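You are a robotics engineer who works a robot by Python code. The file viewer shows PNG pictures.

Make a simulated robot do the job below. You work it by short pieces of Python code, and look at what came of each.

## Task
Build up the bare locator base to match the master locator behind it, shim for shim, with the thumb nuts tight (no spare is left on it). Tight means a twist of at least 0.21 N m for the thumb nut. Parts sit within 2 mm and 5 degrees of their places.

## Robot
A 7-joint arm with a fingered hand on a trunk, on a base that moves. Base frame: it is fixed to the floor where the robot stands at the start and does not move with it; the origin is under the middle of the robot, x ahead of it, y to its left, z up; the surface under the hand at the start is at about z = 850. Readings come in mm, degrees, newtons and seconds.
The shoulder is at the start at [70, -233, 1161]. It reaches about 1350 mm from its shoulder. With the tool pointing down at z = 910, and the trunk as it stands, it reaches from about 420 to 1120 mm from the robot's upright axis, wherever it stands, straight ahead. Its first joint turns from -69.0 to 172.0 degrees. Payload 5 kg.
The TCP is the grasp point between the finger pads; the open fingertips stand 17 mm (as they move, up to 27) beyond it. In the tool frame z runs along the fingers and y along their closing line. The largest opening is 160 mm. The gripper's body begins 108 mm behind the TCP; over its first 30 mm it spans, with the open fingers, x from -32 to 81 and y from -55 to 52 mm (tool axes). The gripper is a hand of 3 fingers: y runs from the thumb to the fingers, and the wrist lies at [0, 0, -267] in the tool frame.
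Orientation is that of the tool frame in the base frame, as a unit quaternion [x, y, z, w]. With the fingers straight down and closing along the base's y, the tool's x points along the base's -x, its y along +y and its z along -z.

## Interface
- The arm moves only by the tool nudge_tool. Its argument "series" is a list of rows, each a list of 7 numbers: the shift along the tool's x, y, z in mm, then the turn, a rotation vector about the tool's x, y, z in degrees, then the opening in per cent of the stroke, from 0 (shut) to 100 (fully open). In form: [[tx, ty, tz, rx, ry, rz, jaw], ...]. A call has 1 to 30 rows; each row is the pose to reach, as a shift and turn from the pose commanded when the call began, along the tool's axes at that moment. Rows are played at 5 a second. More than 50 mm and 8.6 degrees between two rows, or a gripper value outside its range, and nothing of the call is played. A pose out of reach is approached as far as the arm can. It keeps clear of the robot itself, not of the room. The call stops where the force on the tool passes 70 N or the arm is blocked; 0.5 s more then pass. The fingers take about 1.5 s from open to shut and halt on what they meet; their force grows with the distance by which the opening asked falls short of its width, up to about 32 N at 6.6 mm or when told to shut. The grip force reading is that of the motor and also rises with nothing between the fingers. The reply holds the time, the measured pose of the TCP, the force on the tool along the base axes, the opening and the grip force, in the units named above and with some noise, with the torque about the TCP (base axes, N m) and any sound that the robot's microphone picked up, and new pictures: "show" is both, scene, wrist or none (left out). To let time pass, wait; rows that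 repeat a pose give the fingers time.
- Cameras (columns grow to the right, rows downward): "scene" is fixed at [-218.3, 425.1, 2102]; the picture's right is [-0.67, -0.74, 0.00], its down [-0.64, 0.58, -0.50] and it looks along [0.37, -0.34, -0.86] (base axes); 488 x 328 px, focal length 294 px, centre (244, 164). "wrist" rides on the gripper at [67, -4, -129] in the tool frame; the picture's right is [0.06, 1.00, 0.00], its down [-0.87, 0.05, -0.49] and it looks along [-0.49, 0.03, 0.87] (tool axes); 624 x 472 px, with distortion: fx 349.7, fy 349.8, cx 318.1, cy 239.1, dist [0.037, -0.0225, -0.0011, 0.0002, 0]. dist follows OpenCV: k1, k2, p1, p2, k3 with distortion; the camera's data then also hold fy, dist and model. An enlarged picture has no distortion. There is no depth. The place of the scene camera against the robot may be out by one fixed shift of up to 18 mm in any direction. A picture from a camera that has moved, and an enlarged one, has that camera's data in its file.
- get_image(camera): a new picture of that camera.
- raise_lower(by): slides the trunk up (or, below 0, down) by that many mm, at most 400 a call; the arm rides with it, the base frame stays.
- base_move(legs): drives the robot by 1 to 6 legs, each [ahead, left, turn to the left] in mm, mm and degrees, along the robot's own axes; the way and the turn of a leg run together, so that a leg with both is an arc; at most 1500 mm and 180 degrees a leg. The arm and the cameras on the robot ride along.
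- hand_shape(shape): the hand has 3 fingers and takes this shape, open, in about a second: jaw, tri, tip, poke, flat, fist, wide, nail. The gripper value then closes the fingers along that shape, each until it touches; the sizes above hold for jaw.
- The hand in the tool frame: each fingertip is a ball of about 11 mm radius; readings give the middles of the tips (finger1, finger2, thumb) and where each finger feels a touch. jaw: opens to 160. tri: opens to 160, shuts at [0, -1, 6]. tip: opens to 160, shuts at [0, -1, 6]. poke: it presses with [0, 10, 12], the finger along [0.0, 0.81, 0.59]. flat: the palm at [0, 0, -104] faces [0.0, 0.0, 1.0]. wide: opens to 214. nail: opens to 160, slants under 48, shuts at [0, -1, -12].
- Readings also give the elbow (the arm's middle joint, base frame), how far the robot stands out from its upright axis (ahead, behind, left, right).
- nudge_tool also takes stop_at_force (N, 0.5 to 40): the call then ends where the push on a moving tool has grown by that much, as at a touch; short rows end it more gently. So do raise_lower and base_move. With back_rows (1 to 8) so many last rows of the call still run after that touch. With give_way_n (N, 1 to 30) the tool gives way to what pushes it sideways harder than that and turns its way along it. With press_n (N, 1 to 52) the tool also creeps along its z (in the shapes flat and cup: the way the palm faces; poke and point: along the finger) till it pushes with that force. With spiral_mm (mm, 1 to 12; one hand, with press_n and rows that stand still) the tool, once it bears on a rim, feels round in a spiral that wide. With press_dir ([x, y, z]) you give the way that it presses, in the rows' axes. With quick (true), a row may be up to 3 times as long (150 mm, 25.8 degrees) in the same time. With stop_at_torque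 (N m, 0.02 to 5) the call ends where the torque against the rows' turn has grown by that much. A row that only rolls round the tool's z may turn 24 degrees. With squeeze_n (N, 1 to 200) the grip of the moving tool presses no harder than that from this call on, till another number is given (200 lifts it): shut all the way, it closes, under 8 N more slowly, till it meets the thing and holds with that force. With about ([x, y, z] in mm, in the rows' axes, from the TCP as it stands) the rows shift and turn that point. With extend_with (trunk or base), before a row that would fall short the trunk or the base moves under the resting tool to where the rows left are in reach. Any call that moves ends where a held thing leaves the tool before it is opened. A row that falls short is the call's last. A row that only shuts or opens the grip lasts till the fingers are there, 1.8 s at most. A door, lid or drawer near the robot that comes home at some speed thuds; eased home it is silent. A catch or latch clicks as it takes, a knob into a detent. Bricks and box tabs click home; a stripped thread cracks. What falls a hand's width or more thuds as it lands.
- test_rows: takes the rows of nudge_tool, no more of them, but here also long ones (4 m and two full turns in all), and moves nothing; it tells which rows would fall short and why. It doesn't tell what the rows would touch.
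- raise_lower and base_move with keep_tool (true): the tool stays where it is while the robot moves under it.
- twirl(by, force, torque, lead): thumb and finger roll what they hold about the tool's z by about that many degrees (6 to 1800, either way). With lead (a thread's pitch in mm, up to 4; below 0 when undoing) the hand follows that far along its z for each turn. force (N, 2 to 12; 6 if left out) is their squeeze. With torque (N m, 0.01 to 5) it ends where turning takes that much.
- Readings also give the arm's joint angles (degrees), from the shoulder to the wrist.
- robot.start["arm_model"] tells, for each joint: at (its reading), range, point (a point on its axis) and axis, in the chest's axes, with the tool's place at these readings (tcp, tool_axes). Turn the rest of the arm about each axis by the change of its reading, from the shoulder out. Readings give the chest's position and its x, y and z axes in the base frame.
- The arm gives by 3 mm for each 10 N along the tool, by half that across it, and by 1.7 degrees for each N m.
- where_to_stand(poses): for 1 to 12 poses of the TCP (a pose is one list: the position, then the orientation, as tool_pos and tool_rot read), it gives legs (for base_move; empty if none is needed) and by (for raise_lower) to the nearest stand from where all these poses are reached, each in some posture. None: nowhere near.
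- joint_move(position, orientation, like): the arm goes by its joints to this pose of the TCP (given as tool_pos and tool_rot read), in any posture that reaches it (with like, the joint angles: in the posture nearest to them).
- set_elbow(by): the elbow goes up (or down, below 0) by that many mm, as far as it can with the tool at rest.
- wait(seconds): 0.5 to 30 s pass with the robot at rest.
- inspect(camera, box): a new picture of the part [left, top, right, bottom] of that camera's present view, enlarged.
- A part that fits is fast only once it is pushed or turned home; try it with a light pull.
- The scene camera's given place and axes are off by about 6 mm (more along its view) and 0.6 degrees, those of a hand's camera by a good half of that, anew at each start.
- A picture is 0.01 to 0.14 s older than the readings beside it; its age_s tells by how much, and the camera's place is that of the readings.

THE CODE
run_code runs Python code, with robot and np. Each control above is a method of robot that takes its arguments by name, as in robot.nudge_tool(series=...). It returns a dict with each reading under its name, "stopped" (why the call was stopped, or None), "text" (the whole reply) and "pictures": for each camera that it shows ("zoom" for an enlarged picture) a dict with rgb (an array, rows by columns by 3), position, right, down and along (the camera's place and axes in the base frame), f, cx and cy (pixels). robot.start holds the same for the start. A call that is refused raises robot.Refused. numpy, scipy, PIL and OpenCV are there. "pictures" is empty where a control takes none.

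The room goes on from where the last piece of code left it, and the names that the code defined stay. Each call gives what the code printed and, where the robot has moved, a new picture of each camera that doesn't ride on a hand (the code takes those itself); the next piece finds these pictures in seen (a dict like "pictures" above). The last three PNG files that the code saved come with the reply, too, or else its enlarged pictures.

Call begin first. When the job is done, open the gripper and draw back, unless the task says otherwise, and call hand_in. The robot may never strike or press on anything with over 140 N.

Request:
begin()

```text
The code runs in /workdir/runs/start0.
clock: 0.0
tool_pos: [466.7, -652.5, 1141.4]
tool_rot: [-0.001, 1.0, 0.001, 0.0]
wrist_force: [-0.4, 0.2, 0.4]
wrist_torque: [0.03, -0.02, -0.01]
opening: 159.7
gripper_force: 0.0
shape: jaw
fingertips: [[14.7, 89.7, 7.3], [-15.0, 89.9, 6.9], [0.2, -91.8, 4.1]]
joint angles: [12.9, 130.6, -7.0, 114.3, -79.7, 38.9, 20.6]
elbow: [24.3, -664.6, 1522.2]
trunk travel left (down, up): [-551.0, 389.0]
robot x, y, heading: [1.7, -0.4, -0.2]
stands out: [520.0, 280.0, 280.0, 766.0]
chest position: [2.6, -7.0, 1160.6]
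chest axes: [[1.0, 0.0, -0.0016], [0.0, 1.0, 0.0056], [0.0016, -0.0056, 1.0]]
at 0 s; pictures: scene
```

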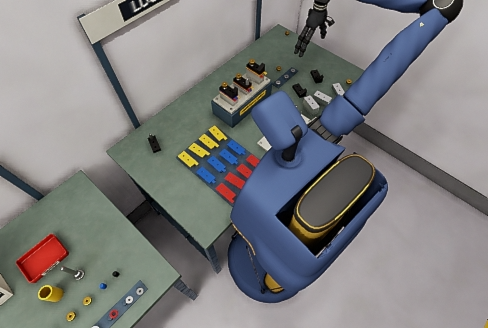

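```python
from PIL import Image
import json
print({k:v for k,v in robot.start.items() if k not in ('pictures',)})
r=robot.inspect(camera='scene',box=[170,30,370,210])
Image.fromarray(r['pictures']['zoom']['rgb']).save('a.png')
print({k:v for k,v in r['pictures']['zoom'].items() if k!='rgb'}, r['pictures']['zoom']['rgb'].shape)
r=robot.get_image(camera='wrist')
Image.fromarray(r['pictures']['wrist']['rgb']).save('b.png')
print({k:v for k,v in r['pictures']['wrist'].items() if k!='rgb'})
print(r.keys())
```

```text
{'stopped': None, 'text': 'clock: 0.0\ntool_pos: [466.7, -652.5, 1141.4]\ntool_rot: [-0.001, 1.0, 0.001, 0.0]\nwrist_force: [-0.4, 0.2, 0.4]\nwrist_torque: [0.03, -0.02, -0.01]\nopening: 159.7\ngripper_force: 0.0\nshape: jaw\nfingertips: [[14.7, 89.7, 7.3], [-15.0, 89.9, 6.9], [0.2, -91.8, 4.1]]\njoint angles: [12.9, 130.6, -7.0, 114.3, -79.7, 38.9, 20.6]\nelbow: [24.3, -664.6, 1522.2]\ntrunk travel left (down, up): [-551.0, 389.0]\nrobot x, y, heading: [1.7, -0.4, -0.2]\nstands out: [520.0, 280.0, 280.0, 766.0]\nchest position: [2.6, -7.0, 1160.6]\nchest axes: [[1.0, 0.0, -0.0016], [0.0, 1.0, 0.0056], [0.0016, -0.0056, 1.0]]', 'clock': 0.0, 'tool_pos': [466.7, -652.5, 1141.4], 'tool_rot': [-0.001, 1.0, 0.001, 0.0], 'wrist_force': [-0.4, 0.2, 0.4], 'wrist_torque': [0.03, -0.02, -0.01], 'opening': 159.7, 'gripper_force': 0.0, 'shape': 'jaw', 'fingertips': [[14.7, 89.7, 7.3], [-15.0, 89.9, 6.9], [0.2, -91.8, 4.1]], 'joint angles': [12.9, 130.6, -7.0, 114.3, -79.7, 38.9, 20.6], 'elbow': [24.3, -664.6, 1522.2], 'trunk travel left (down, up)': [-551.0, 389.0], 'robot x, y, heading': [1.7, -0.4, -0.2], 'stands out': [520.0, 280.0, 280.0, 766.0], 'chest position': [2.6, -7.0, 1160.6], 'chest axes': [[1.0, 0.0, -0.0016], [0.0, 1.0, 0.0056], [0.0016, -0.0056, 1.0]], 'arm_model':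 {'at': [12.92, 130.56, -6.98, 114.27, -79.67, 38.94, 20.61], 'range': [[-66.0, 170.0], [-23.0, 147.0], [-147.0, 147.0], [2.0, 144.0], [-84.0, 84.0], [-115.0, 115.0], [-172.0, 172.0]], 'point': [[68.1, -138.7, 1.4], [68.1, -226.7, 1.9], [43.4, -354.1, 109.4], [23.1, -654.3, 365.2], [440.9, -579.9, 329.8], [461.9, -636.0, 257.1], [462.0, -636.6, 202.1]], 'axis': [[0.0, -1.0, 0.0056], [-0.9743, -0.0013, -0.2252], [-0.1464, -0.7562, 0.6378], [-0.0515, 0.6497, 0.7585], [0.2726, -0.7215, 0.6365], [0.936, 0.3521, -0.0017], [0.0021, -0.0104, -0.9999]], 'slides': [False, False, False, False, False, False, False], 'tcp': [462.5, -638.8, -9.6], 'tool_axes': [[-1.0, -0.0002, -0.0021], [-0.0001, 0.9999, -0.0104], [0.0021, -0.0104, -0.9999]]}}
{'position': array([-218.3,  425.1, 2102. ]), 'right': array([-0.6741, -0.7386,  0.    ]), 'down': array([-0.6386,  0.5828, -0.5025]), 'along': array([ 0.3711, -0.3387, -0.8646]), 'f': 536.1, 'cx': 196.6, 'cy': 244.2, 'age_s': 0.026} (328, 488, 3)
{'position': array([ 399.7, -654.9, 1270. ]), 'right': array([-6.31e-02,  9.98e-01,  8.00e-04]), 'down': array([0.8699, 0.0545, 0.4902]), 'along': array([ 0.4892,  0.0316, -0.8716]), 'f': 349.7, 'cx': 318.1, 'cy': 239.1, 'fy': 349.8, 'dist': array([ 0.037 , -0.0225, -0.0011,  0.0002,  0.    ]), 'model': 'radial', 'age_s': 0.042}
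dict_keys(['stopped', 'text', 'taken', 'pictures'])
at 0 s; pictures: a.png, b.png
```

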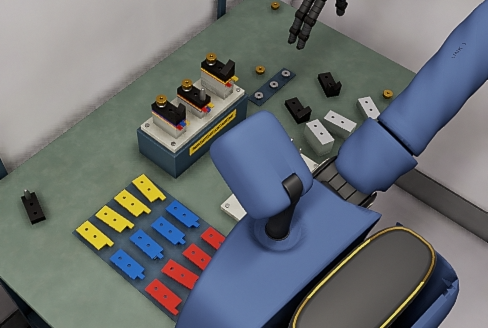

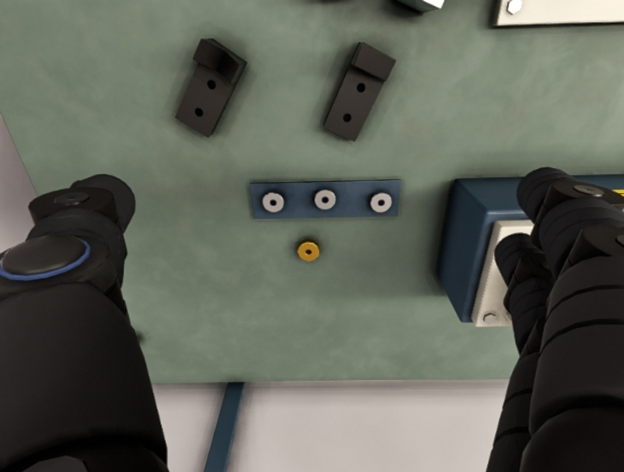

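```python
import cv2, time
from scipy.spatial.transform import Rotation as Rot
S={'r':robot.start,'jaw':100}
def upd(r):
    if 'tool_pos' in r: S['r']=r
    return r
def pose():
    r=S['r']; return np.array(r['tool_pos'],float), Rot.from_quat(r['tool_rot'])
def Rdown(yaw=0,tilt=0):
    # yaw about base z ; tilt about tool y
    return Rot.from_euler('z',yaw,degrees=True)*Rot.from_quat([0,1,0,0])*Rot.from_euler('y',tilt,degrees=True)
def brief(r):
    print('t',r.get('clock'),'pos',r.get('tool_pos'),'rot',r.get('tool_rot'),'F',r.get('wrist_force'),'T',r.get('wrist_torque'),'open',r.get('opening'),'gf',r.get('gripper_force'),'stop',r.get('stopped'))
def rows_to(p,R=None,jaw=None,step=40,astep=7):
    p0,R0=pose()
    if R is None: R=R0
    if jaw is None: jaw=S['jaw']
    d=R0.inv().apply(np.array(p,float)-p0); rv=(R0.inv()*R).as_rotvec(degrees=True)
    n=int(max(1,np.ceil(np.linalg.norm(d)/step),np.ceil(np.linalg.norm(rv)/astep)))
    return [list(d*i/n)+list(rv*i/n)+[jaw] for i in range(1,n+1)]
def goto(p,R=None,jaw=None,step=40,astep=7,verbose=True,**kw):
    if jaw is not None: S['jaw']=jaw
    rows=rows_to(p,R,jaw,step,astep)
    assert len(rows)<=30,len(rows)
    r=upd(robot.nudge_tool(series=[[float(x) for x in w] for w in rows],**kw))
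    if verbose: brief(r)
    return r
def save(pic,name): Image.fromarray(pic['rgb']).save(name)
def wrist(name=None):
    pic=robot.get_image(camera='wrist')['pictures']['wrist']
    if name: save(pic,name)
    return pic
def zoom(box,name=None,cam='wrist'):
    pic=robot.inspect(camera=cam,box=[int(b) for b in box])['pictures']['zoom']
    if name: save(pic,name)
    return pic
def ray(pic,u,v):
    if 'dist' in pic and pic['dist'] is not None:
        K=np.array([[pic['f'],0,pic['cx']],[0,pic.get('fy',pic['f']),pic['cy']],[0,0,1]])
        x,y=cv2.undistortPoints(np.array([[[u,v]]],float),K,np.array(pic['dist'],float))[0,0]
    else:
        x,y=(u-pic['cx'])/pic['f'],(v-pic['cy'])/pic['f']
    d=np.array(pic['along'])+x*np.array(pic['right'])+y*np.array(pic['down'])
    return np.array(pic['position'],float),d/np.linalg.norm(d)
def px2w(pic,u,v,z):
    o,d=ray(pic,u,v); return o+d*(z-o[2])/d[2]
def w2px(pic,P):
    P=np.atleast_2d(np.array(P,float))-np.array(pic['position'])
    c=np.stack([P@pic['right'],P@pic['down'],P@pic['along']],1)
    x=c[:,0]/c[:,2];y=c[:,1]/c[:,2]
    if 'dist' in pic and pic['dist'] is not None:
        k1,k2,p1,p2,k3=pic['dist'];r2=x*x+y*y;f=1+k1*r2+k2*r2**2+k3*r2**3
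        x,y=x*f+2*p1*x*y+p2*(r2+2*x*x),y*f+p1*(r2+2*y*y)+2*p2*x*y
    return np.stack([x*pic['f']+pic['cx'],y*pic.get('fy',pic['f'])+pic['cy']],1)
def tri(obs):
    A=np.zeros((3,3));b=np.zeros(3)
    rs=[ray(*o) for o in obs]
    for o,d in rs:
        M=np.eye(3)-np.outer(d,d);A+=M;b+=M@o
    P=np.linalg.solve(A,b)
    return P,[round(float(np.linalg.norm(np.cross(P-o,d))),2) for o,d in rs]
np.set_printoptions(precision=2,suppress=True,linewidth=160)
p0=r['pictures']['wrist']
for uv in [(308,251),(325,199),(272,201),(380,202),(515,7),(490,318),(210,85),(360,87)]:
    print(uv,px2w(p0,*uv,850))
sc=robot.start['pictures']['scene']
for uv in [(200,160),(235,180),(155,143),(240,100),(262,143),(280,34),(349,82)]:
    print(uv,px2w(sc,*uv,850))
goto([400,-500,1160],Rdown(0,0))
w1=wrist('a.png')
goto([400,-330,1160],Rdown(0,0))
w2=wrist('b.png')
goto([400,-130,1160],Rdown(0,0))
w3=wrist('c.png')
```

```text
(308, 251) [ 655.46 -652.63  850.  ]
(325, 199) [ 575.5  -634.51  850.  ]
(272, 201) [ 582.64 -702.91  850.  ]
(380, 202) [ 575.28 -562.94  850.  ]
(515, 7) [ 359.92 -461.38  850.  ]
(490, 318) [ 760.05 -362.44  850.  ]
(210, 85) [ 449.68 -770.12  850.  ]
(360, 87) [ 440.99 -605.75  850.  ]
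(200, 160) [483.18  80.4  850.  ]
(235, 180) [282.81  25.87 850.  ]
(155, 143) [719.28 188.12 850.  ]
(240, 100) [ 642.33 -329.86  850.  ]
(262, 143) [ 348.89 -217.71  850.  ]
(280, 34) [ 893.87 -912.73  850.  ]
(349, 82) [ 314.79 -896.37  850.  ]
t 2.2 pos [397.4, -496.9, 1163.2] rot [-0.001, 1.0, 0.001, 0.0] F [0.4, 1.0, 0.1] T [0.0, 0.0, -0.03] open 159.8 gf 0.0 stop None
t 3.7 pos [401.2, -332.0, 1157.6] rot [-0.001, 1.0, 0.0, 0.0] F [0.5, -0.4, -0.1] T [0.0, 0.01, 0.0] open 159.8 gf 0.0 stop None
t 6.0 pos [403.4, -127.3, 1160.2] rot [-0.001, 1.0, -0.002, -0.002] F [0.0, -0.3, 0.4] T [-0.02, -0.01, -0.01] open 159.8 gf 0.0 stop None
at 6 s; pictures: scene, a.png, b.png, c.png
```

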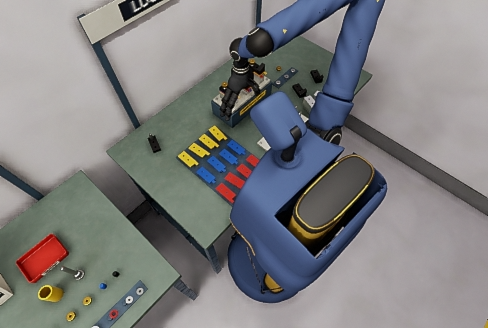

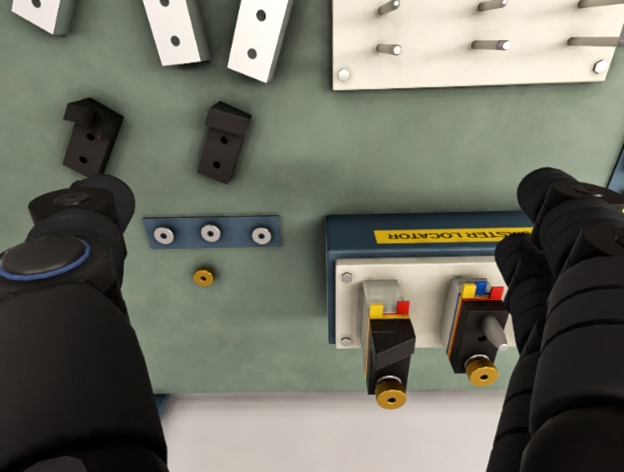

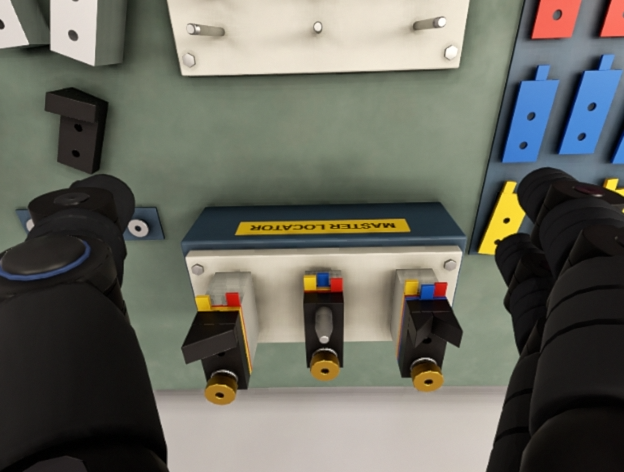

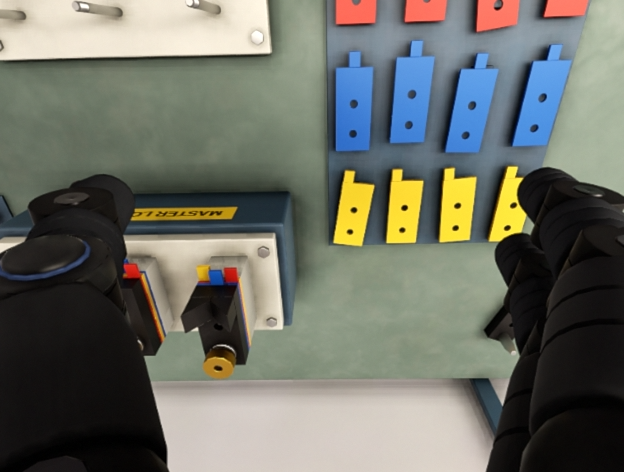

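```python
goto([400,-130,1160],Rdown(0,25))
print(pose()[1].as_matrix())
w4=wrist('a.png')
goto([400,-330,1160],Rdown(0,25))
w5=wrist('b.png')
goto([400,-650,1160],Rdown(0,25))
w6=wrist('c.png')
print(w6['position'],w6['along'])
```

```text
t 7.8 pos [399.3, -130.8, 1158.2] rot [0.003, 0.977, 0.004, -0.214] F [0.2, 1.1, -0.2] T [0.0, -0.03, -0.03] open 159.8 gf 0.0 stop None
[[-0.91  0.01 -0.42]
 [ 0.    1.    0.01]
 [ 0.42  0.01 -0.91]]
t 9.4 pos [400.0, -330.8, 1161.3] rot [0.0, 0.976, -0.002, -0.219] F [0.2, -0.2, 0.5] T [-0.04, 0.04, 0.01] open 159.8 gf 0.1 stop None
t 11.5 pos [398.7, -570.3, 1157.8] rot [0.0, 0.978, 0.0, -0.211] F [-0.4, -0.6, 0.6] T [-0.02, -0.01, -0.02] open 159.8 gf 0.1 stop None
[ 390.9 -572.6 1301.6] [ 0.09  0.03 -1.  ]
at 11 s; pictures: scene, a.png, b.png, c.png
```

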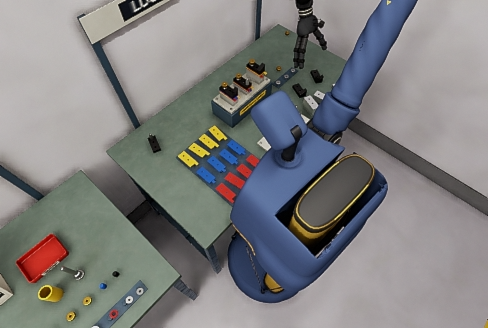

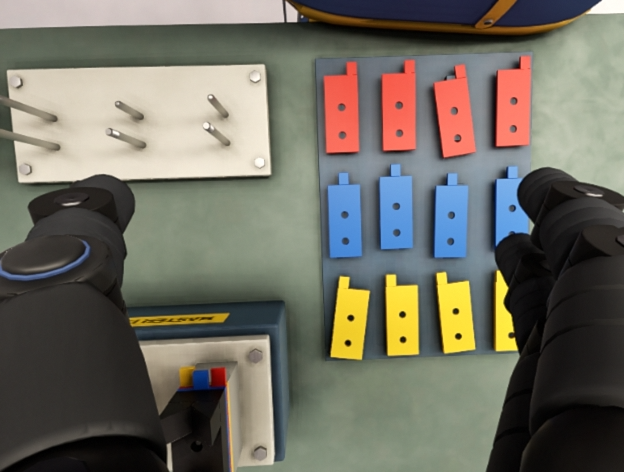

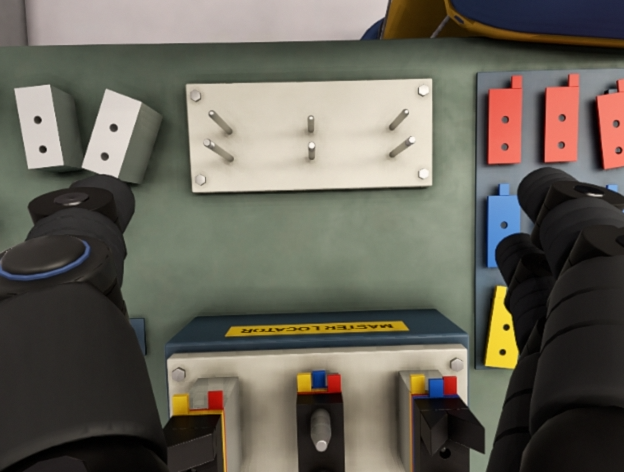

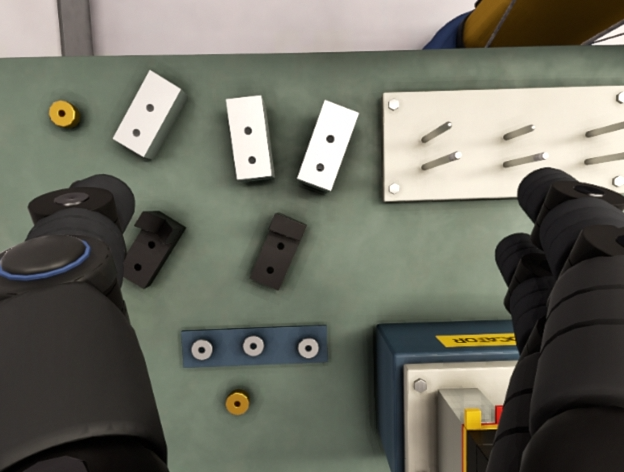

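```python
print(S['r']['text'])
r=goto([480,-330,1160],Rdown(0,0))
print(r['text'])
for uv in [(196,97),(423,90),(201,180),(425,174),(229,131),(230,159),(311,131),(311,158),(392,126),(394,155)]:
    print(uv,px2w(w5,*uv,860))
w7=wrist('a.png')
```

```text
clock: 11.5
tool_pos: [398.7, -570.3, 1157.8]
tool_rot: [0.0, 0.978, 0.0, -0.211]
wrist_force: [-0.4, -0.6, 0.6]
wrist_torque: [-0.02, -0.01, -0.02]
opening: 159.8
gripper_force: 0.1
shape: jaw
fingertips: [[15.1, 90.1, 6.1], [-14.7, 89.6, 5.6], [0.2, -91.8, 4.1]]
joint angles: [-1.6, 146.7, -5.7, 117.5, -83.8, 56.8, 15.7]
elbow: [120.7, -542.8, 1628.8]
out of reach, approached as far as the arm can: row 7 (row 7: joint 2, 5 at its end (1 is at the shoulder); short by 40.0 mm and 0.0 degrees)
joints allow a turn about the tool's z of: [150.0, -180.0]
trunk travel left (down, up): [-551.0, 389.0]
robot x, y, heading: [1.7, -0.4, -0.2]
stands out: [575.0, 280.0, 280.0, 677.0]
chest position: [3.5, -5.4, 1160.6]
chest axes: [[1.0, -0.0001, -0.002], [0.0001, 1.0, 0.0048], [0.002, -0.0048, 1.0]]
t 13.9 pos [484.5, -327.7, 1161.6] rot [0.0, 1.0, 0.0, -0.003] F [-0.3, 1.5, 0.0] T [-0.01, -0.01, 0.0] open 159.8 gf 0.1 stop None
clock: 13.9
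tool_pos: [484.5, -327.7, 1161.6]
tool_rot: [0.0, 1.0, 0.0, -0.003]
wrist_force: [-0.3, 1.5, 0.0]
wrist_torque: [-0.01, -0.01, 0.0]
opening: 159.8
gripper_force: 0.1
shape: jaw
fingertips: [[15.1, 90.1, 6.1], [-14.7, 89.6, 5.6], [0.2, -91.8, 4.1]]
joint angles: [-4.0, 137.5, 31.1, 132.1, -66.0, 47.8, 68.2]
elbow: [132.7, -599.6, 1585.4]
joints allow a turn about the tool's z of: [100.0, -240.0]
trunk travel left (down, up): [-551.0, 389.0]
robot x, y, heading: [1.7, -0.4, -0.2]
stands out: [549.0, 280.0, 280.0, 702.0]
chest position: [3.6, -4.9, 1161.1]
chest axes: [[1.0, 0.0001, -0.0022], [-0.0001, 1.0, 0.0043], [0.0022, -0.0043, 1.0]]
(196, 97) [ 260.78 -481.05  860.  ]
(423, 90) [ 234.57 -201.64  860.  ]
(201, 180) [ 361.01 -472.28  860.  ]
(425, 174) [ 336.99 -190.53  860.  ]
(229, 131) [ 298.76 -439.62  860.  ]
(230, 159) [ 332.83 -437.23  860.  ]
(311, 131) [ 292.25 -337.94  860.  ]
(311, 158) [ 325.34 -336.14  860.  ]
(392, 126) [ 280.14 -236.88  860.  ]
(394, 155) [ 315.56 -231.66  860.  ]
at 14 s; pictures: scene, a.png
```

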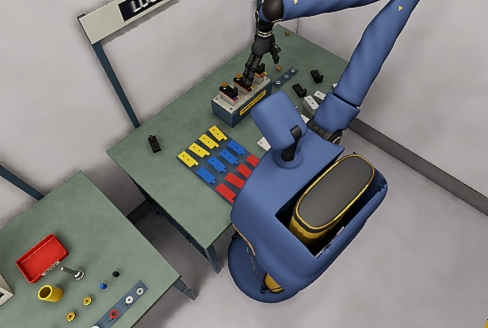

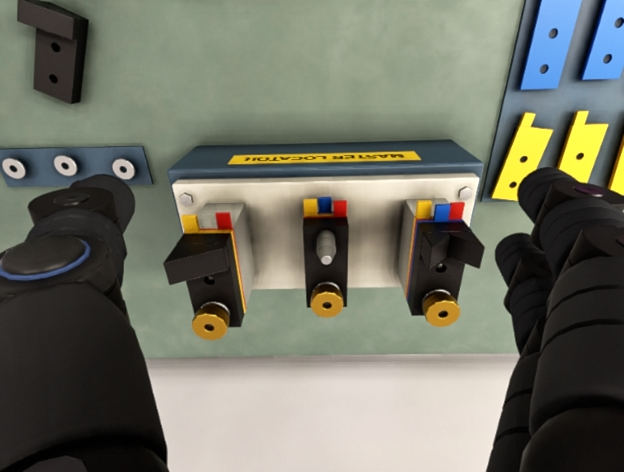

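```python
print(tri([(w7,326,305),(w2,325,371)]), tri([(w7,211,327),(w2,220,395),(w1,392,399)]), tri([(w7,444,314),(w2,428,382),(w3,218,368)]))
print('pin tip',tri([(w7,326,260),(w2,323,340),(w5,322,447)]))
print('bolt',tri([(w7,186,199),(w2,197,269),(w5,178,373),(w1,346,277)]),tri([(w7,466,193),(w2,450,265),(w5,458,365),(w3,264,252)]))
print('base bolts',tri([(w5,201,180),(w2,190,60),(w6,393,188),(w1,344,74)]),tri([(w5,425,174),(w2,451,52),(w4,260,162),(w3,257,37)]))
print('shim hole',tri([(w4,345,241),(w3,353,133),(w2,522,145)]))
z1=zoom([150,190,290,345],'a.png');z2=zoom([260,180,400,335],'b.png');z3=zoom([370,180,510,335],'c.png')
```

```text
(array([ 624.23, -310.74, 1041.86]), [0.38, 0.38]) (array([ 630.44, -408.68, 1069.41]), [0.98, 1.13, 0.29]) (array([ 615.74, -210.25, 1056.39]), [0.5, 0.56, 0.07])
pin tip (array([ 568.52, -315.55, 1055.02]), [0.69, 0.82, 1.13])
bolt (array([ 559.56, -453.89,  967.85]), [1.23, 1.0, 0.82, 0.61]) (array([ 537.85, -177.86,  966.89]), [0.45, 0.94, 1.1, 0.44])
base bolts (array([ 360.59, -470.  ,  866.26]), [0.96, 0.13, 0.92, 0.62]) (array([ 337.75, -195.19,  870.44]), [1.44, 1.87, 0.78, 1.49])
shim hole (array([428.81, -85.4 , 863.68]), [0.2, 0.98, 0.82])
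at 14 s; pictures: a.png, b.png, c.png
```

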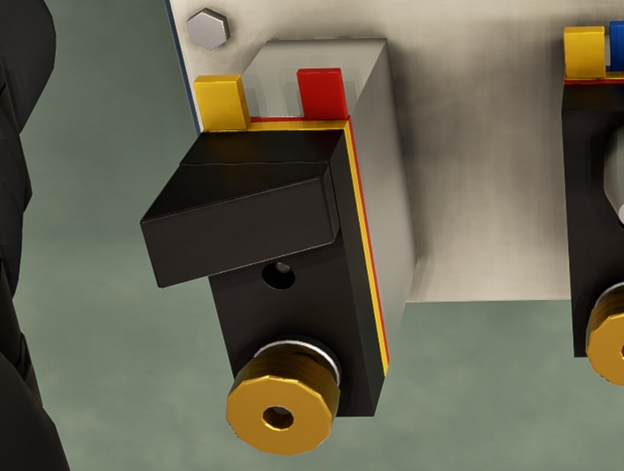

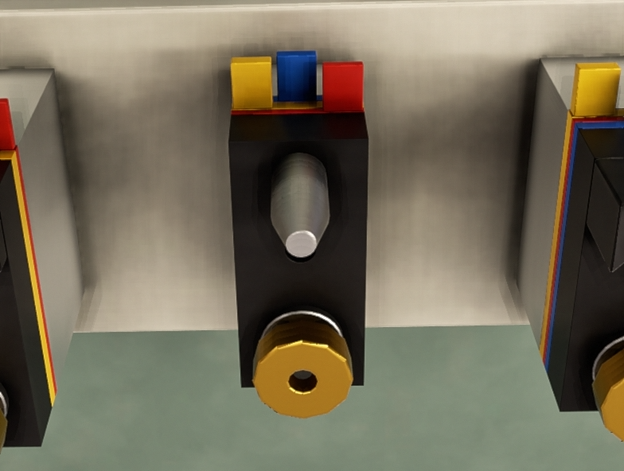

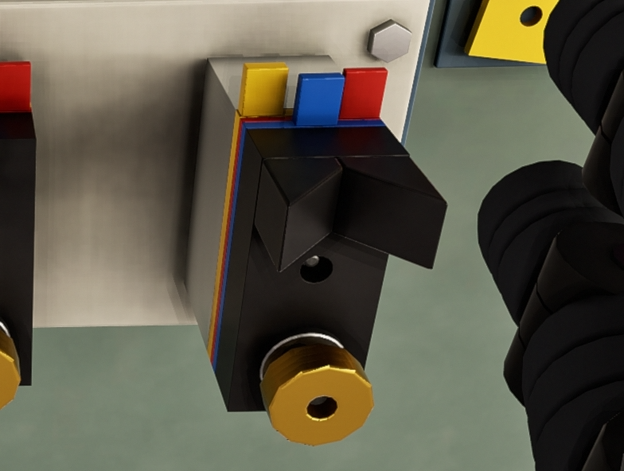

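```python
r=upd(robot.base_move(legs=[[-220,-60,0]]))
print(r['text'])
rows=rows_to([420,-320,1050],Rdown(0,-35))
print(robot.test_rows(series=[[float(x) for x in w] for w in rows])['text'])
```

```text
clock: 15.8
tool_pos: [268.6, -388.2, 1161.1]
tool_rot: [0.003, 1.0, 0.001, -0.002]
wrist_force: [0.6, 0.2, -0.1]
wrist_torque: [-0.03, 0.05, 0.0]
opening: 159.8
gripper_force: 0.0
shape: jaw
fingertips: [[15.1, 90.1, 6.1], [-14.7, 89.6, 5.6], [0.2, -91.8, 4.1]]
joint angles: [-4.0, 137.5, 31.1, 132.1, -65.9, 47.5, 68.3]
elbow: [-87.9, -659.4, 1581.8]
trunk travel left (down, up): [-552.0, 388.0]
robot x, y, heading: [-212.7, -59.0, -0.1]
stands out: [550.0, 280.0, 280.0, 702.0]
chest position: [-212.5, -64.3, 1161.7]
chest axes: [[1.0, -0.0054, -0.0033], [0.0054, 1.0, 0.0042], [0.0033, -0.0043, 1.0]]
every row is in reach
fingertips at the last pose, as now bent (base frame): [[408.0, -232.0, 1037.0], [433.0, -232.0, 1055.0], [420.0, -414.0, 1047.0]]
at 16 s; pictures: scene
```

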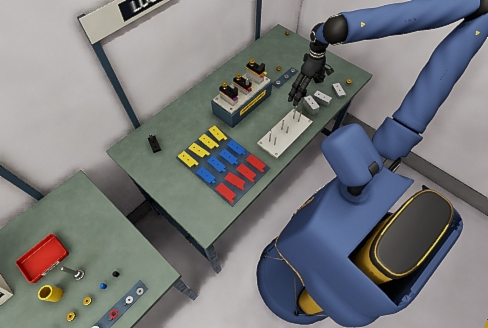

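```python
goto([440,-320,1040],Rdown(0,-35))
w8=wrist('a.png')
print(w8['position'],w8['along'])
print(w2px(w8,[[565,-415,1030],[555,-315,1010],[548,-215,1020]]))
```

```text
t 17.9 pos [437.7, -322.8, 1043.1] rot [0.001, 0.954, 0.0, 0.301] F [0.0, 0.0, 0.5] T [-0.01, 0.03, -0.03] open 159.8 gf 0.1 stop None
[ 308.2 -325.5 1109.7] [ 0.9   0.03 -0.43]
[[185.93 284.27]
 [320.67 261.23]
 [456.74 277.3 ]]
at 18 s; pictures: scene, a.png
```

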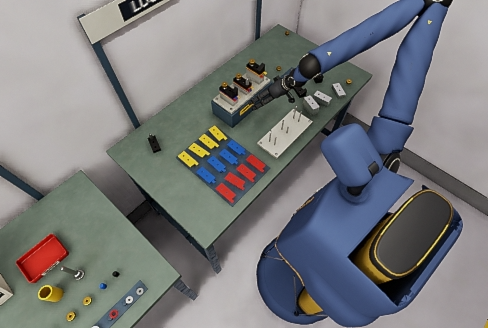

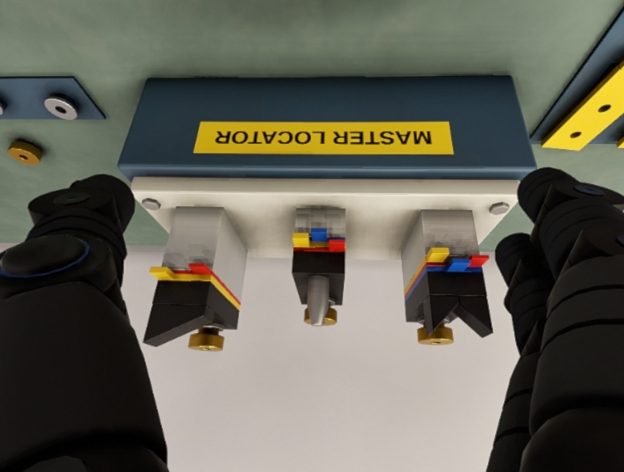

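```python
def zsave(pic,name): Image.fromarray(np.ascontiguousarray(pic['rgb'][::-1,::-1])).save(name)
zA=zoom([130,195,260,360]);zB=zoom([260,195,390,335]);zC=zoom([385,195,515,360])
zsave(zA,'a.png');zsave(zB,'b.png');zsave(zC,'c.png')
```

```text
at 18 s; pictures: a.png, b.png, c.png
```

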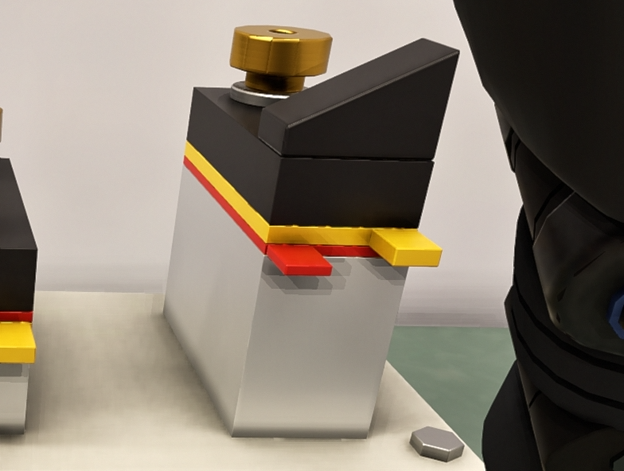

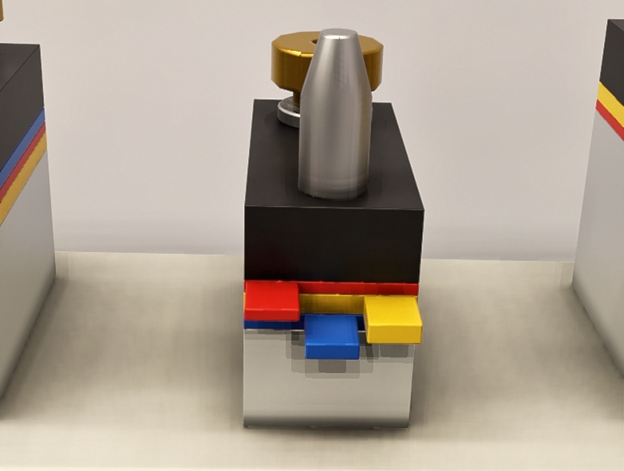

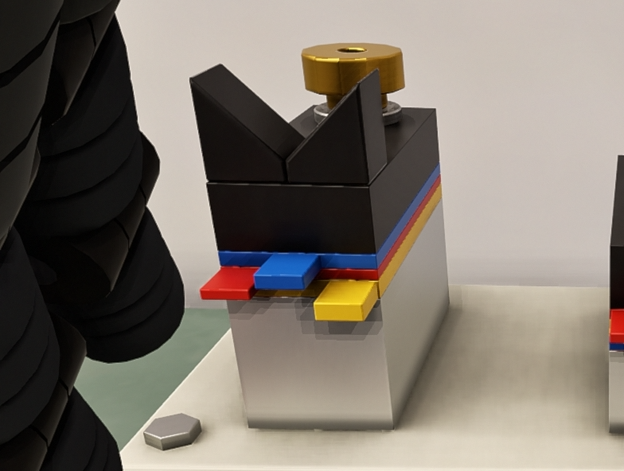

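```python
goto([300,-330,1080],Rdown(0,-20))
goto([200,-335,1000],Rdown(0,-25))
w9=wrist('a.png')
print(w9['position'],w9['along'])
print(w2px(w9,[[300,-439,900],[292,-338,900],[280,-237,900]]))
```

```text
t 20.4 pos [347.3, -327.8, 1066.7] rot [-0.001, 0.977, 0.0, 0.215] F [-0.2, 0.7, -0.1] T [-0.01, 0.03, -0.02] open 159.8 gf 0.1 stop None
t 20.9 pos [345.8, -327.8, 1067.0] rot [-0.002, 0.977, 0.0, 0.215] F [0.1, 0.4, 0.7] T [0.02, 0.02, 0.0] open 159.8 gf 0.0 stop None
[ 232.1 -331.7 1154.2] [ 0.81  0.03 -0.58]
[[132.8  -67.6 ]
 [312.43 -71.11]
 [501.54 -83.95]]
at 21 s; pictures: scene, a.png
```

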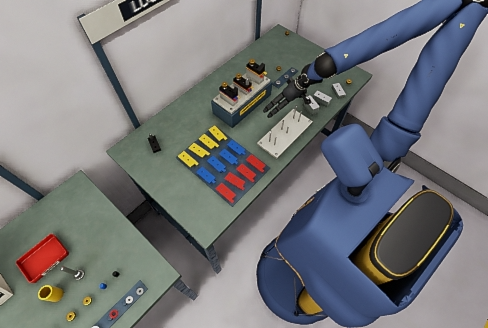

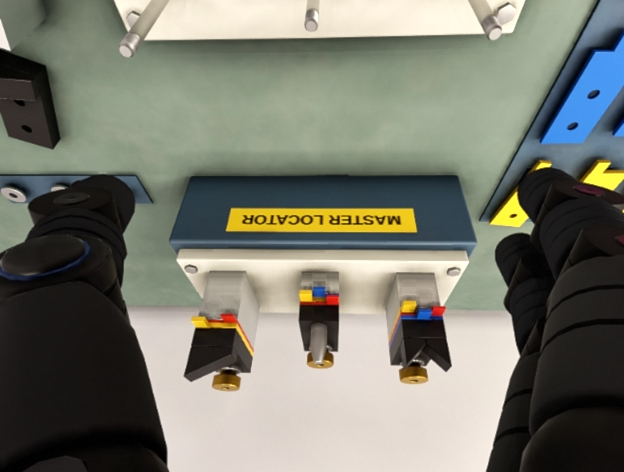

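```python
print(S['r']['text'])
def test(p,R):
    p0,R0=pose()
    d=R0.inv().apply(np.array(p,float)-p0); rv=(R0.inv()*R).as_rotvec(degrees=True)
    t=robot.test_rows(series=[[float(x) for x in list(d)+list(rv)+[50]]])['text']
    print(p,'->',t.split('fingertips')[0].strip())
for p in [[300,-335,1050],[300,-335,900],[250,-335,1000],[300,-440,900],[290,-237,900],[300,-80,870],[300,120,870],[520,120,870],[300,-750,880],[314,-896,870],[893,-912,870],[719,188,870]]:
    test(p,Rdown(0,0))
```

```text
clock: 20.9
tool_pos: [345.8, -327.8, 1067.0]
tool_rot: [-0.002, 0.977, 0.0, 0.215]
wrist_force: [0.1, 0.4, 0.7]
wrist_torque: [0.02, 0.02, 0.0]
opening: 159.8
gripper_force: 0.0
shape: jaw
fingertips: [[15.1, 90.1, 6.1], [-14.7, 89.6, 5.6], [0.2, -91.8, 4.1]]
joint angles: [-7.6, 147.0, 22.8, 144.0, -39.9, 9.1, 86.2]
elbow: [-53.2, -589.9, 1630.3]
out of reach, approached as far as the arm can: row 1 (row 1: joint 2, 4 at its end (1 is at the shoulder); short by 32.0 mm and 0.0 degrees)
joints allow a turn about the tool's z of: [80.0, -250.0]
trunk travel left (down, up): [-552.0, 388.0]
robot x, y, heading: [-212.2, -58.8, -0.1]
stands out: [593.0, 280.0, 280.0, 627.0]
chest position: [-214.6, -63.4, 1160.3]
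chest axes: [[1.0, -0.005, -0.0022], [0.005, 1.0, 0.004], [0.0022, -0.004, 1.0]]
[300, -335, 1050] -> every row is in reach
[300, -335, 900] -> every row is in reach
[250, -335, 1000] -> every row is in reach
[300, -440, 900] -> every row is in reach
[290, -237, 900] -> every row is in reach
[300, -80, 870] -> would fall short: row 1 (row 1: joint 1, 2 at its end (1 is at the shoulder); short by 89.0 mm and 7.0 degrees; another posture of the arm reaches the last pose; with extend_with the robot looks for a place from which the rows are in reach)
[300, 120, 870] -> would fall short: row 1 (row 1: joint 2, 5 at its end (1 is at the shoulder); short by 294.0 mm and 14.0 degrees; another posture of the arm reaches the last pose; with extend_with the robot looks for a place from which the rows are in reach)
[520, 120, 870] -> would fall short: row 1 (row 1: joint 1, 2, 5 at its end (1 is at the shoulder); short by 307.0 mm and 15.0 degrees; another posture of the arm reaches the last pose; with extend_with the robot looks for a place from which the rows are in reach)
[300, -750, 880] -> every row is in reach
[314, -896, 870] -> every row is in reach
[893, -912, 870] -> would fall short: row 1 (row 1: joint 1, 2 at its end (1 is at the shoulder); short by 194.0 mm and 6.0 degrees; no clear posture reaches the last pose from here; it does with the base 300.0 mm ahead and 0.0 to the left; with extend_with the robot looks for a place from which the rows are in reach)
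[719, 188, 870] -> would fall short: row 1 (row 1: joint 1, 2, 5 at its end (1 is at the shoulder); short by 437.0 mm and 16.0 degrees; another posture of the arm reaches the last pose; with extend_with the robot looks for a place from which the rows are in reach)
at 21 s; pictures: scene
```

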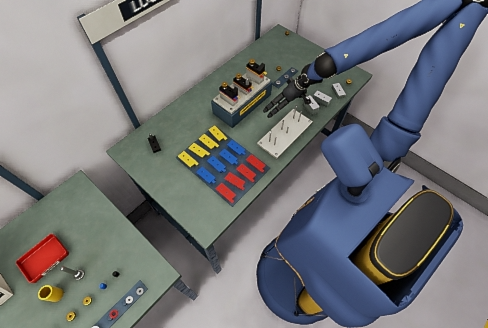

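```python
from scipy.optimize import least_squares
AM=robot.start['arm_model']
q0=np.array(AM['at']);PT=np.array(AM['point']);AX=np.array(AM['axis']);AX/=np.linalg.norm(AX,axis=1)[:,None];RG=np.array(AM['range'])
TA=np.array(AM['tool_axes']).T
def fk(q):
    R=np.eye(3);t=np.zeros(3);el=None
    for i in range(7):
        Ri=cv2.Rodrigues(AX[i]*np.radians(q[i]-q0[i]))[0]
        if i==3: el=R@PT[3]+t
        t=t+R@(PT[i]-Ri@PT[i]);R=R@Ri
    return R@np.array(AM['tcp'])+t,R@TA,el
r=S['r'];p,R,el=fk(r['joint angles']);C=np.array(r['chest axes']).T
print(C@p+r['chest position'],r['tool_pos'],C@el+r['chest position'],r['elbow'])
def ik(p,R,chest,qi):
    mid=RG.mean(1);half=(RG[:,1]-RG[:,0])/2
    def f(q):
        a,b,_=fk(q)
        return np.r_[(a+chest-p),cv2.Rodrigues(b@R.T)[0].ravel()*300, 3*((q-mid)/half)**5]
    s=least_squares(f,qi,bounds=(RG[:,0],RG[:,1]),max_nfev=60)
    return s.x,np.linalg.norm(s.fun[:6]),np.min(np.minimum(s.x-RG[:,0],RG[:,1]-s.x))
Rd=Rdown().as_matrix()
pts=[[300,-335,1020],[300,-335,880],[300,-80,870],[300,60,870],[520,40,870],[300,-750,880],[314,-896,870],[655,-652,870]]
for ch in [[-214,-63,1160],[-214,-63,1400],[-214,-63,1540],[-150,-63,1450]]:
    print(ch)
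    for p in pts:
        q,e,m=ik(np.array(p,float),Rd,np.array(ch,float),np.array([10,100,0,100,-50,30,50.]))
        print('  ',p,q.round(0),round(e,1),round(m),(fk(q)[2]+ch).round(0))
```

```text
[ 343.09 -322.49 1068.8 ] [345.8, -327.8, 1067.0] [ -51.03 -583.77 1631.78] [-53.2, -589.9, 1630.3]
[-214, -63, 1160]
   [300, -335, 1020] [-28. 133.  43. 137. -65.  30.  79.] 0.0 7 [  64. -682. 1507.]
   [300, -335, 880] [-43. 133.  40. 139. -60.  12.  81.] 0.1 5 [ 146. -683. 1439.]
   [300, -80, 870] [-66. 147.  73. 136. -66.  10. 103.] 47.1 0 [ 307. -564. 1353.]
   [300, 60, 870] [-66. 147.  73. 135. -54.   9. 104.] 140.1 0 [ 307. -564. 1354.]
   [520, 40, 870] [-66. 147.  67. 116. -52.  11.  86.] 150.8 0 [ 307. -565. 1350.]
   [300, -750, 880] [ -6. 121. -17. 113. -57.  20.  26.] 0.0 26 [ -83. -774. 1442.]
   [314, -896, 870] [-11. 120. -21.  96. -54.  27.  11.] 0.0 27 [ -61. -781. 1424.]
   [655, -652, 870] [-57. 139.  28.  74. -59.  34.  29.] 0.1 8 [ 237. -642. 1376.]
[-214, -63, 1400]
   [300, -335, 1020] [-53. 136.  36. 137. -54.   0.  80.] 0.1 7 [ 204. -666. 1632.]
   [300, -335, 880] [  93.   53. -119.  130.  -68.  -15.   73.] 0.0 14 [ 217. -720. 1403.]
   [300, -80, 870] [  93.   20. -119.  124.  -64.  -13.  100.] 0.0 20 [ 393. -451. 1417.]
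   [300, 60, 870] [  94.    4. -118.  115.  -63.   -7.  108.] 0.0 21 [ 416. -300. 1425.]
   [520, 40, 870] [  93.    7. -117.   90.  -64.    3.   82.] 0.0 20 [ 415. -329. 1417.]
   [300, -750, 880] [ 74.  88. -94. 105. -70.  -5.  17.] 0.0 14 [ -88. -849. 1385.]
   [314, -896, 870] [ 74.  87. -95.  86. -69.   1.  -1.] 0.0 15 [ -81. -849. 1383.]
   [655, -652, 870] [  90.   48. -115.   63.  -67.   11.   17.] 0.0 17 [ 256. -683. 1386.]
[-214, -63, 1540]
   [300, -335, 1020] [  93.   53. -119.  130.  -68.  -15.   73.] 0.0 14 [ 217. -720. 1543.]
   [300, -335, 880] [  72.   52. -110.  119.  -64.  -26.   63.] 0.0 20 [ 204. -713. 1418.]
   [300, -80, 870] [  77.   21. -117.  113.  -64.  -23.   90.] 0.0 20 [ 373. -462. 1408.]
   [300, 60, 870] [  78.    6. -118.  105.  -64.  -18.   98.] 0.0 20 [ 402. -312. 1413.]
   [520, 40, 870] [  79.    7. -113.   79.  -64.   -6.   73.] 0.0 20 [ 403. -321. 1422.]
   [300, -750, 880] [ 46.  81. -78.  96. -59.  -9.  12.] 0.0 25 [ -51. -839. 1464.]
   [314, -896, 870] [ 53.  80. -86.  77. -56.   1.  -2.] 0.0 28 [ -37. -837. 1465.]
   [655, -652, 870] [  75.   43. -106.   50.  -62.    8.   11.] 0.0 22 [ 272. -647. 1420.]
[-150, -63, 1450]
   [300, -335, 1020] [ 106.   55. -124.  143.  -70.  -10.   83.] 0.1 1 [ 259. -731. 1530.]
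   [300, -335, 880] [  83.   55. -117.  133.  -67.  -25.   74.] 0.0 11 [ 263. -731. 1397.]
   [300, -80, 870] [  87.   18. -121.  127.  -65.  -21.  105.] 0.0 17 [ 460. -435. 1406.]
   [300, 60, 870] [  88.    2. -119.  118.  -64.  -15.  113.] 0.0 20 [ 480. -279. 1416.]
   [520, 40, 870] [  89.    8. -116.   95.  -63.   -4.   87.] 0.0 21 [ 478. -337. 1423.]
   [300, -750, 880] [-21.  97. -15. 109. -54.  -5.  18.] 0.0 30 [ -27. -848. 1494.]
   [314, -896, 870] [-21.  94. -13.  91. -55.   3.   2.] 0.0 29 [ -37. -851. 1469.]
   [655, -652, 870] [  84.   54. -111.   72.  -65.    5.   20.] 0.0 19 [ 273. -724. 1407.]
at 21 s; pictures: none, as the robot has not moved
```

```python
r=upd(robot.raise_lower(by=340)); brief(r); print(r['chest position'])
ch=np.array(r['chest position'])
q,e,m=ik(np.array([380,-400,1250.]),Rd,ch,np.array([93,53,-119,130,-68,-15,73.]));print(q,e,m)
try:
    r=upd(robot.joint_move(position=[380,-400,1250],orientation=[0,1,0,0],like=[float(x) for x in q])); print(r['text'])
except robot.Refused as ex: print(ex)
```

```text
t 25.5 pos [347.3, -330.2, 1406.5] rot [-0.002, 0.977, 0.0, 0.215] F [0.2, 0.3, -0.4] T [-0.03, 0.01, -0.01] open 159.8 gf 0.0 stop None
[-212.5, -64.1, 1499.5]
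[ 131.35   55.17 -129.28  127.06  -73.35   15.75   66.29] 0.0225684902774137 10.651680835769085
clock: 37.1
tool_pos: [379.8, -400.0, 1251.2]
tool_rot: [0.002, 1.0, -0.001, 0.001]
wrist_force: [0.2, 0.1, 0.3]
wrist_torque: [-0.02, -0.03, -0.01]
opening: 159.8
gripper_force: 0.0
shape: jaw
fingertips: [[15.1, 90.1, 6.1], [-14.7, 89.6, 5.6], [0.2, -91.8, 4.1]]
joint angles: [129.4, 55.1, -125.5, 127.6, -75.6, 15.6, 67.5]
elbow: [134.8, -735.6, 1703.7]
trunk travel left (down, up): [-892.0, 48.0]
robot x, y, heading: [-212.2, -58.8, -0.1]
stands out: [655.0, 280.0, 280.0, 777.0]
chest position: [-210.4, -65.9, 1500.2]
chest axes: [[1.0, -0.005, -0.0035], [0.005, 1.0, 0.0049], [0.0035, -0.0049, 1.0]]
at 37 s; pictures: scene
```

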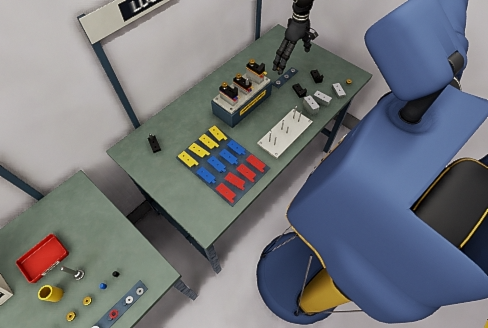

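```python
r=goto([270,-335,1050],Rdown(0,0));print(r['joint angles'],r['text'].count('reach'))
w9=wrist('a.png')
r=goto([230,-335,1000],Rdown(0,-15));print(r['joint angles'],r['text'].count('reach'))
w10=wrist('b.png')
for i in range(4):
    r=upd(robot.wait(seconds=0.5));p=wrist();print(r['tool_pos'],r['tool_rot'],p['position'],np.array(p['along'])*1000)
```

```text
t 38.8 pos [270.3, -335.2, 1049.7] rot [-0.001, 1.0, 0.0, 0.001] F [-0.1, -0.3, -0.9] T [-0.01, 0.04, 0.01] open 159.8 gf 0.1 stop None
[109.8, 49.9, -130.7, 138.6, -63.7, -10.1, 81.4] 0
t 40.3 pos [243.1, -334.8, 1015.6] rot [0.0, 0.996, 0.002, 0.086] F [-0.6, 0.2, 0.4] T [0.0, 0.01, -0.02] open 159.8 gf 0.0 stop None
[112.4, 44.0, -146.3, 144.2, -50.4, -30.2, 84.2] 1
[243.2, -334.8, 1016.2] [0.0, 0.996, 0.002, 0.086] [ 155.5 -339.7 1131.1] [ 633.8   34.8 -772.8]
[243.3, -334.5, 1016.2] [0.0, 0.996, 0.002, 0.086] [ 155.6 -339.4 1131.1] [ 633.6   34.6 -772.9]
[243.3, -334.4, 1016.2] [0.0, 0.996, 0.002, 0.086] [ 155.7 -339.2 1131.1] [ 633.6   34.6 -772.9]
[243.3, -334.5, 1016.2] [0.0, 0.996, 0.002, 0.086] [ 155.7 -339.3 1131.1] [ 633.6   34.6 -772.9]
at 42 s; pictures: scene, a.png, b.png
```

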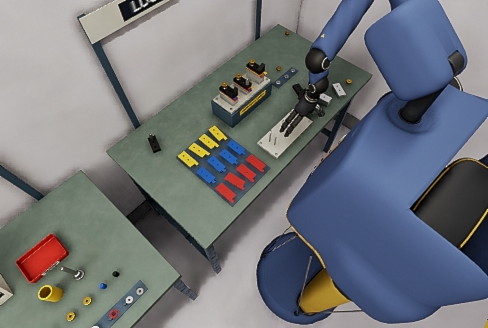

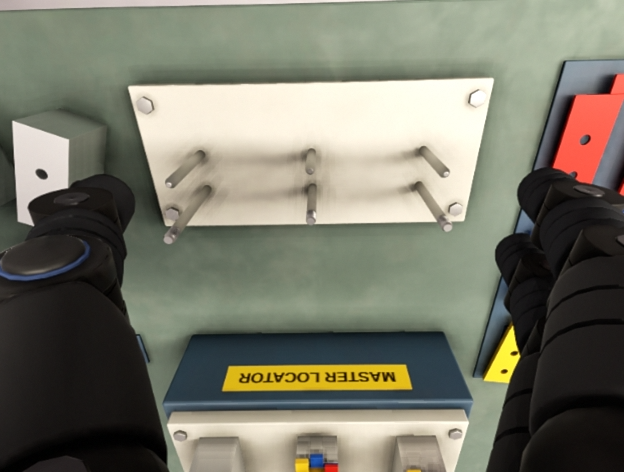

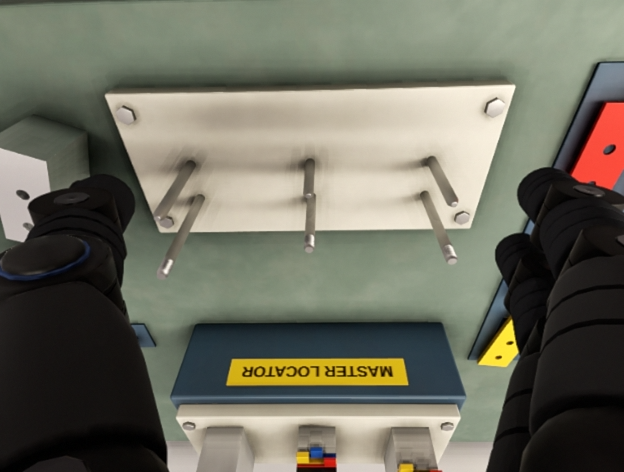

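```python
zsave(zoom([130,150,290,290]),'a.png')
zsave(zoom([290,140,480,280]),'b.png')
goto([330,-335,1080],Rdown(0,0))
r=goto([380,-20,1020],Rdown(0,10));print(r['joint angles'],r['text'].count('reach'))
c1=wrist('c.png')
```

```text
t 44.0 pos [328.1, -334.1, 1078.0] rot [-0.002, 1.0, 0.003, 0.001] F [-1.0, 0.5, -0.4] T [0.01, 0.01, -0.01] open 159.8 gf 0.2 stop None
t 46.3 pos [381.4, -19.6, 1016.9] rot [0.001, 0.996, -0.004, -0.09] F [-0.2, -0.8, -0.7] T [-0.02, 0.01, 0.0] open 159.8 gf 0.0 stop None
[98.2, 13.9, -116.9, 108.8, -64.1, 9.8, 92.5] 0
at 46 s; pictures: scene, a.png, b.png, c.png
```

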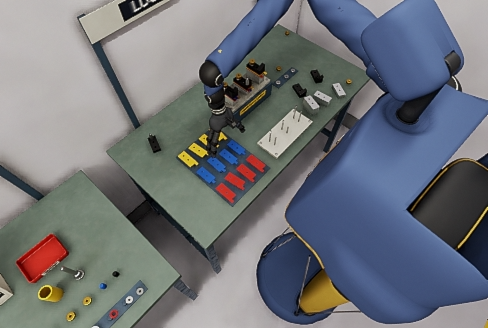

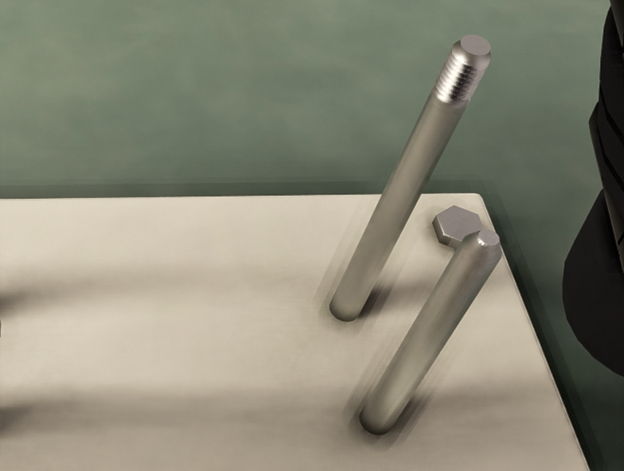

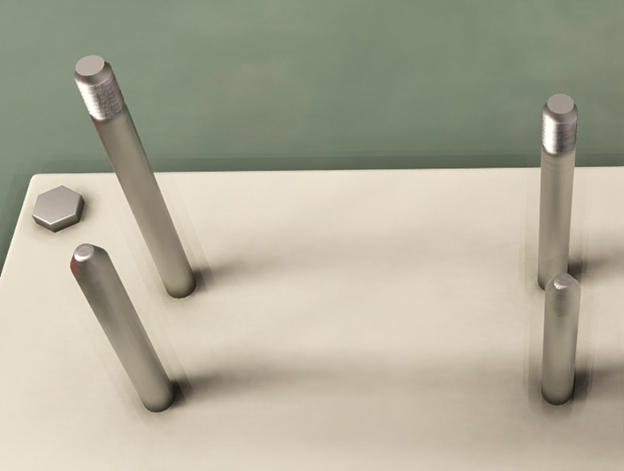

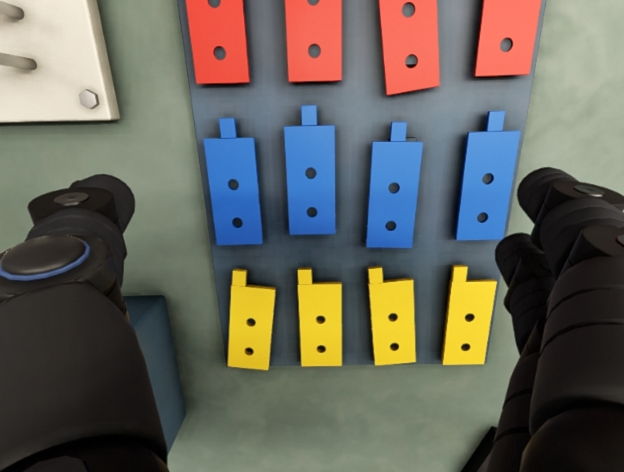

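```python
r=goto([280,-20,950],Rdown(0,-15));print(r['joint angles'],r['text'].count('reach'))
c2=wrist('a.png')
zsave(zoom([130,60,330,260]),'b.png');zsave(zoom([320,60,520,260]),'c.png')
```

```text
t 47.6 pos [280.9, -21.4, 950.5] rot [0.003, 0.991, 0.002, 0.131] F [0.2, -0.3, -0.2] T [0.02, 0.04, 0.02] open 159.8 gf 0.1 stop None
[94.4, 4.5, -124.6, 128.1, -67.3, -30.1, 120.8] 0
at 48 s; pictures: scene, a.png, b.png, c.png
```

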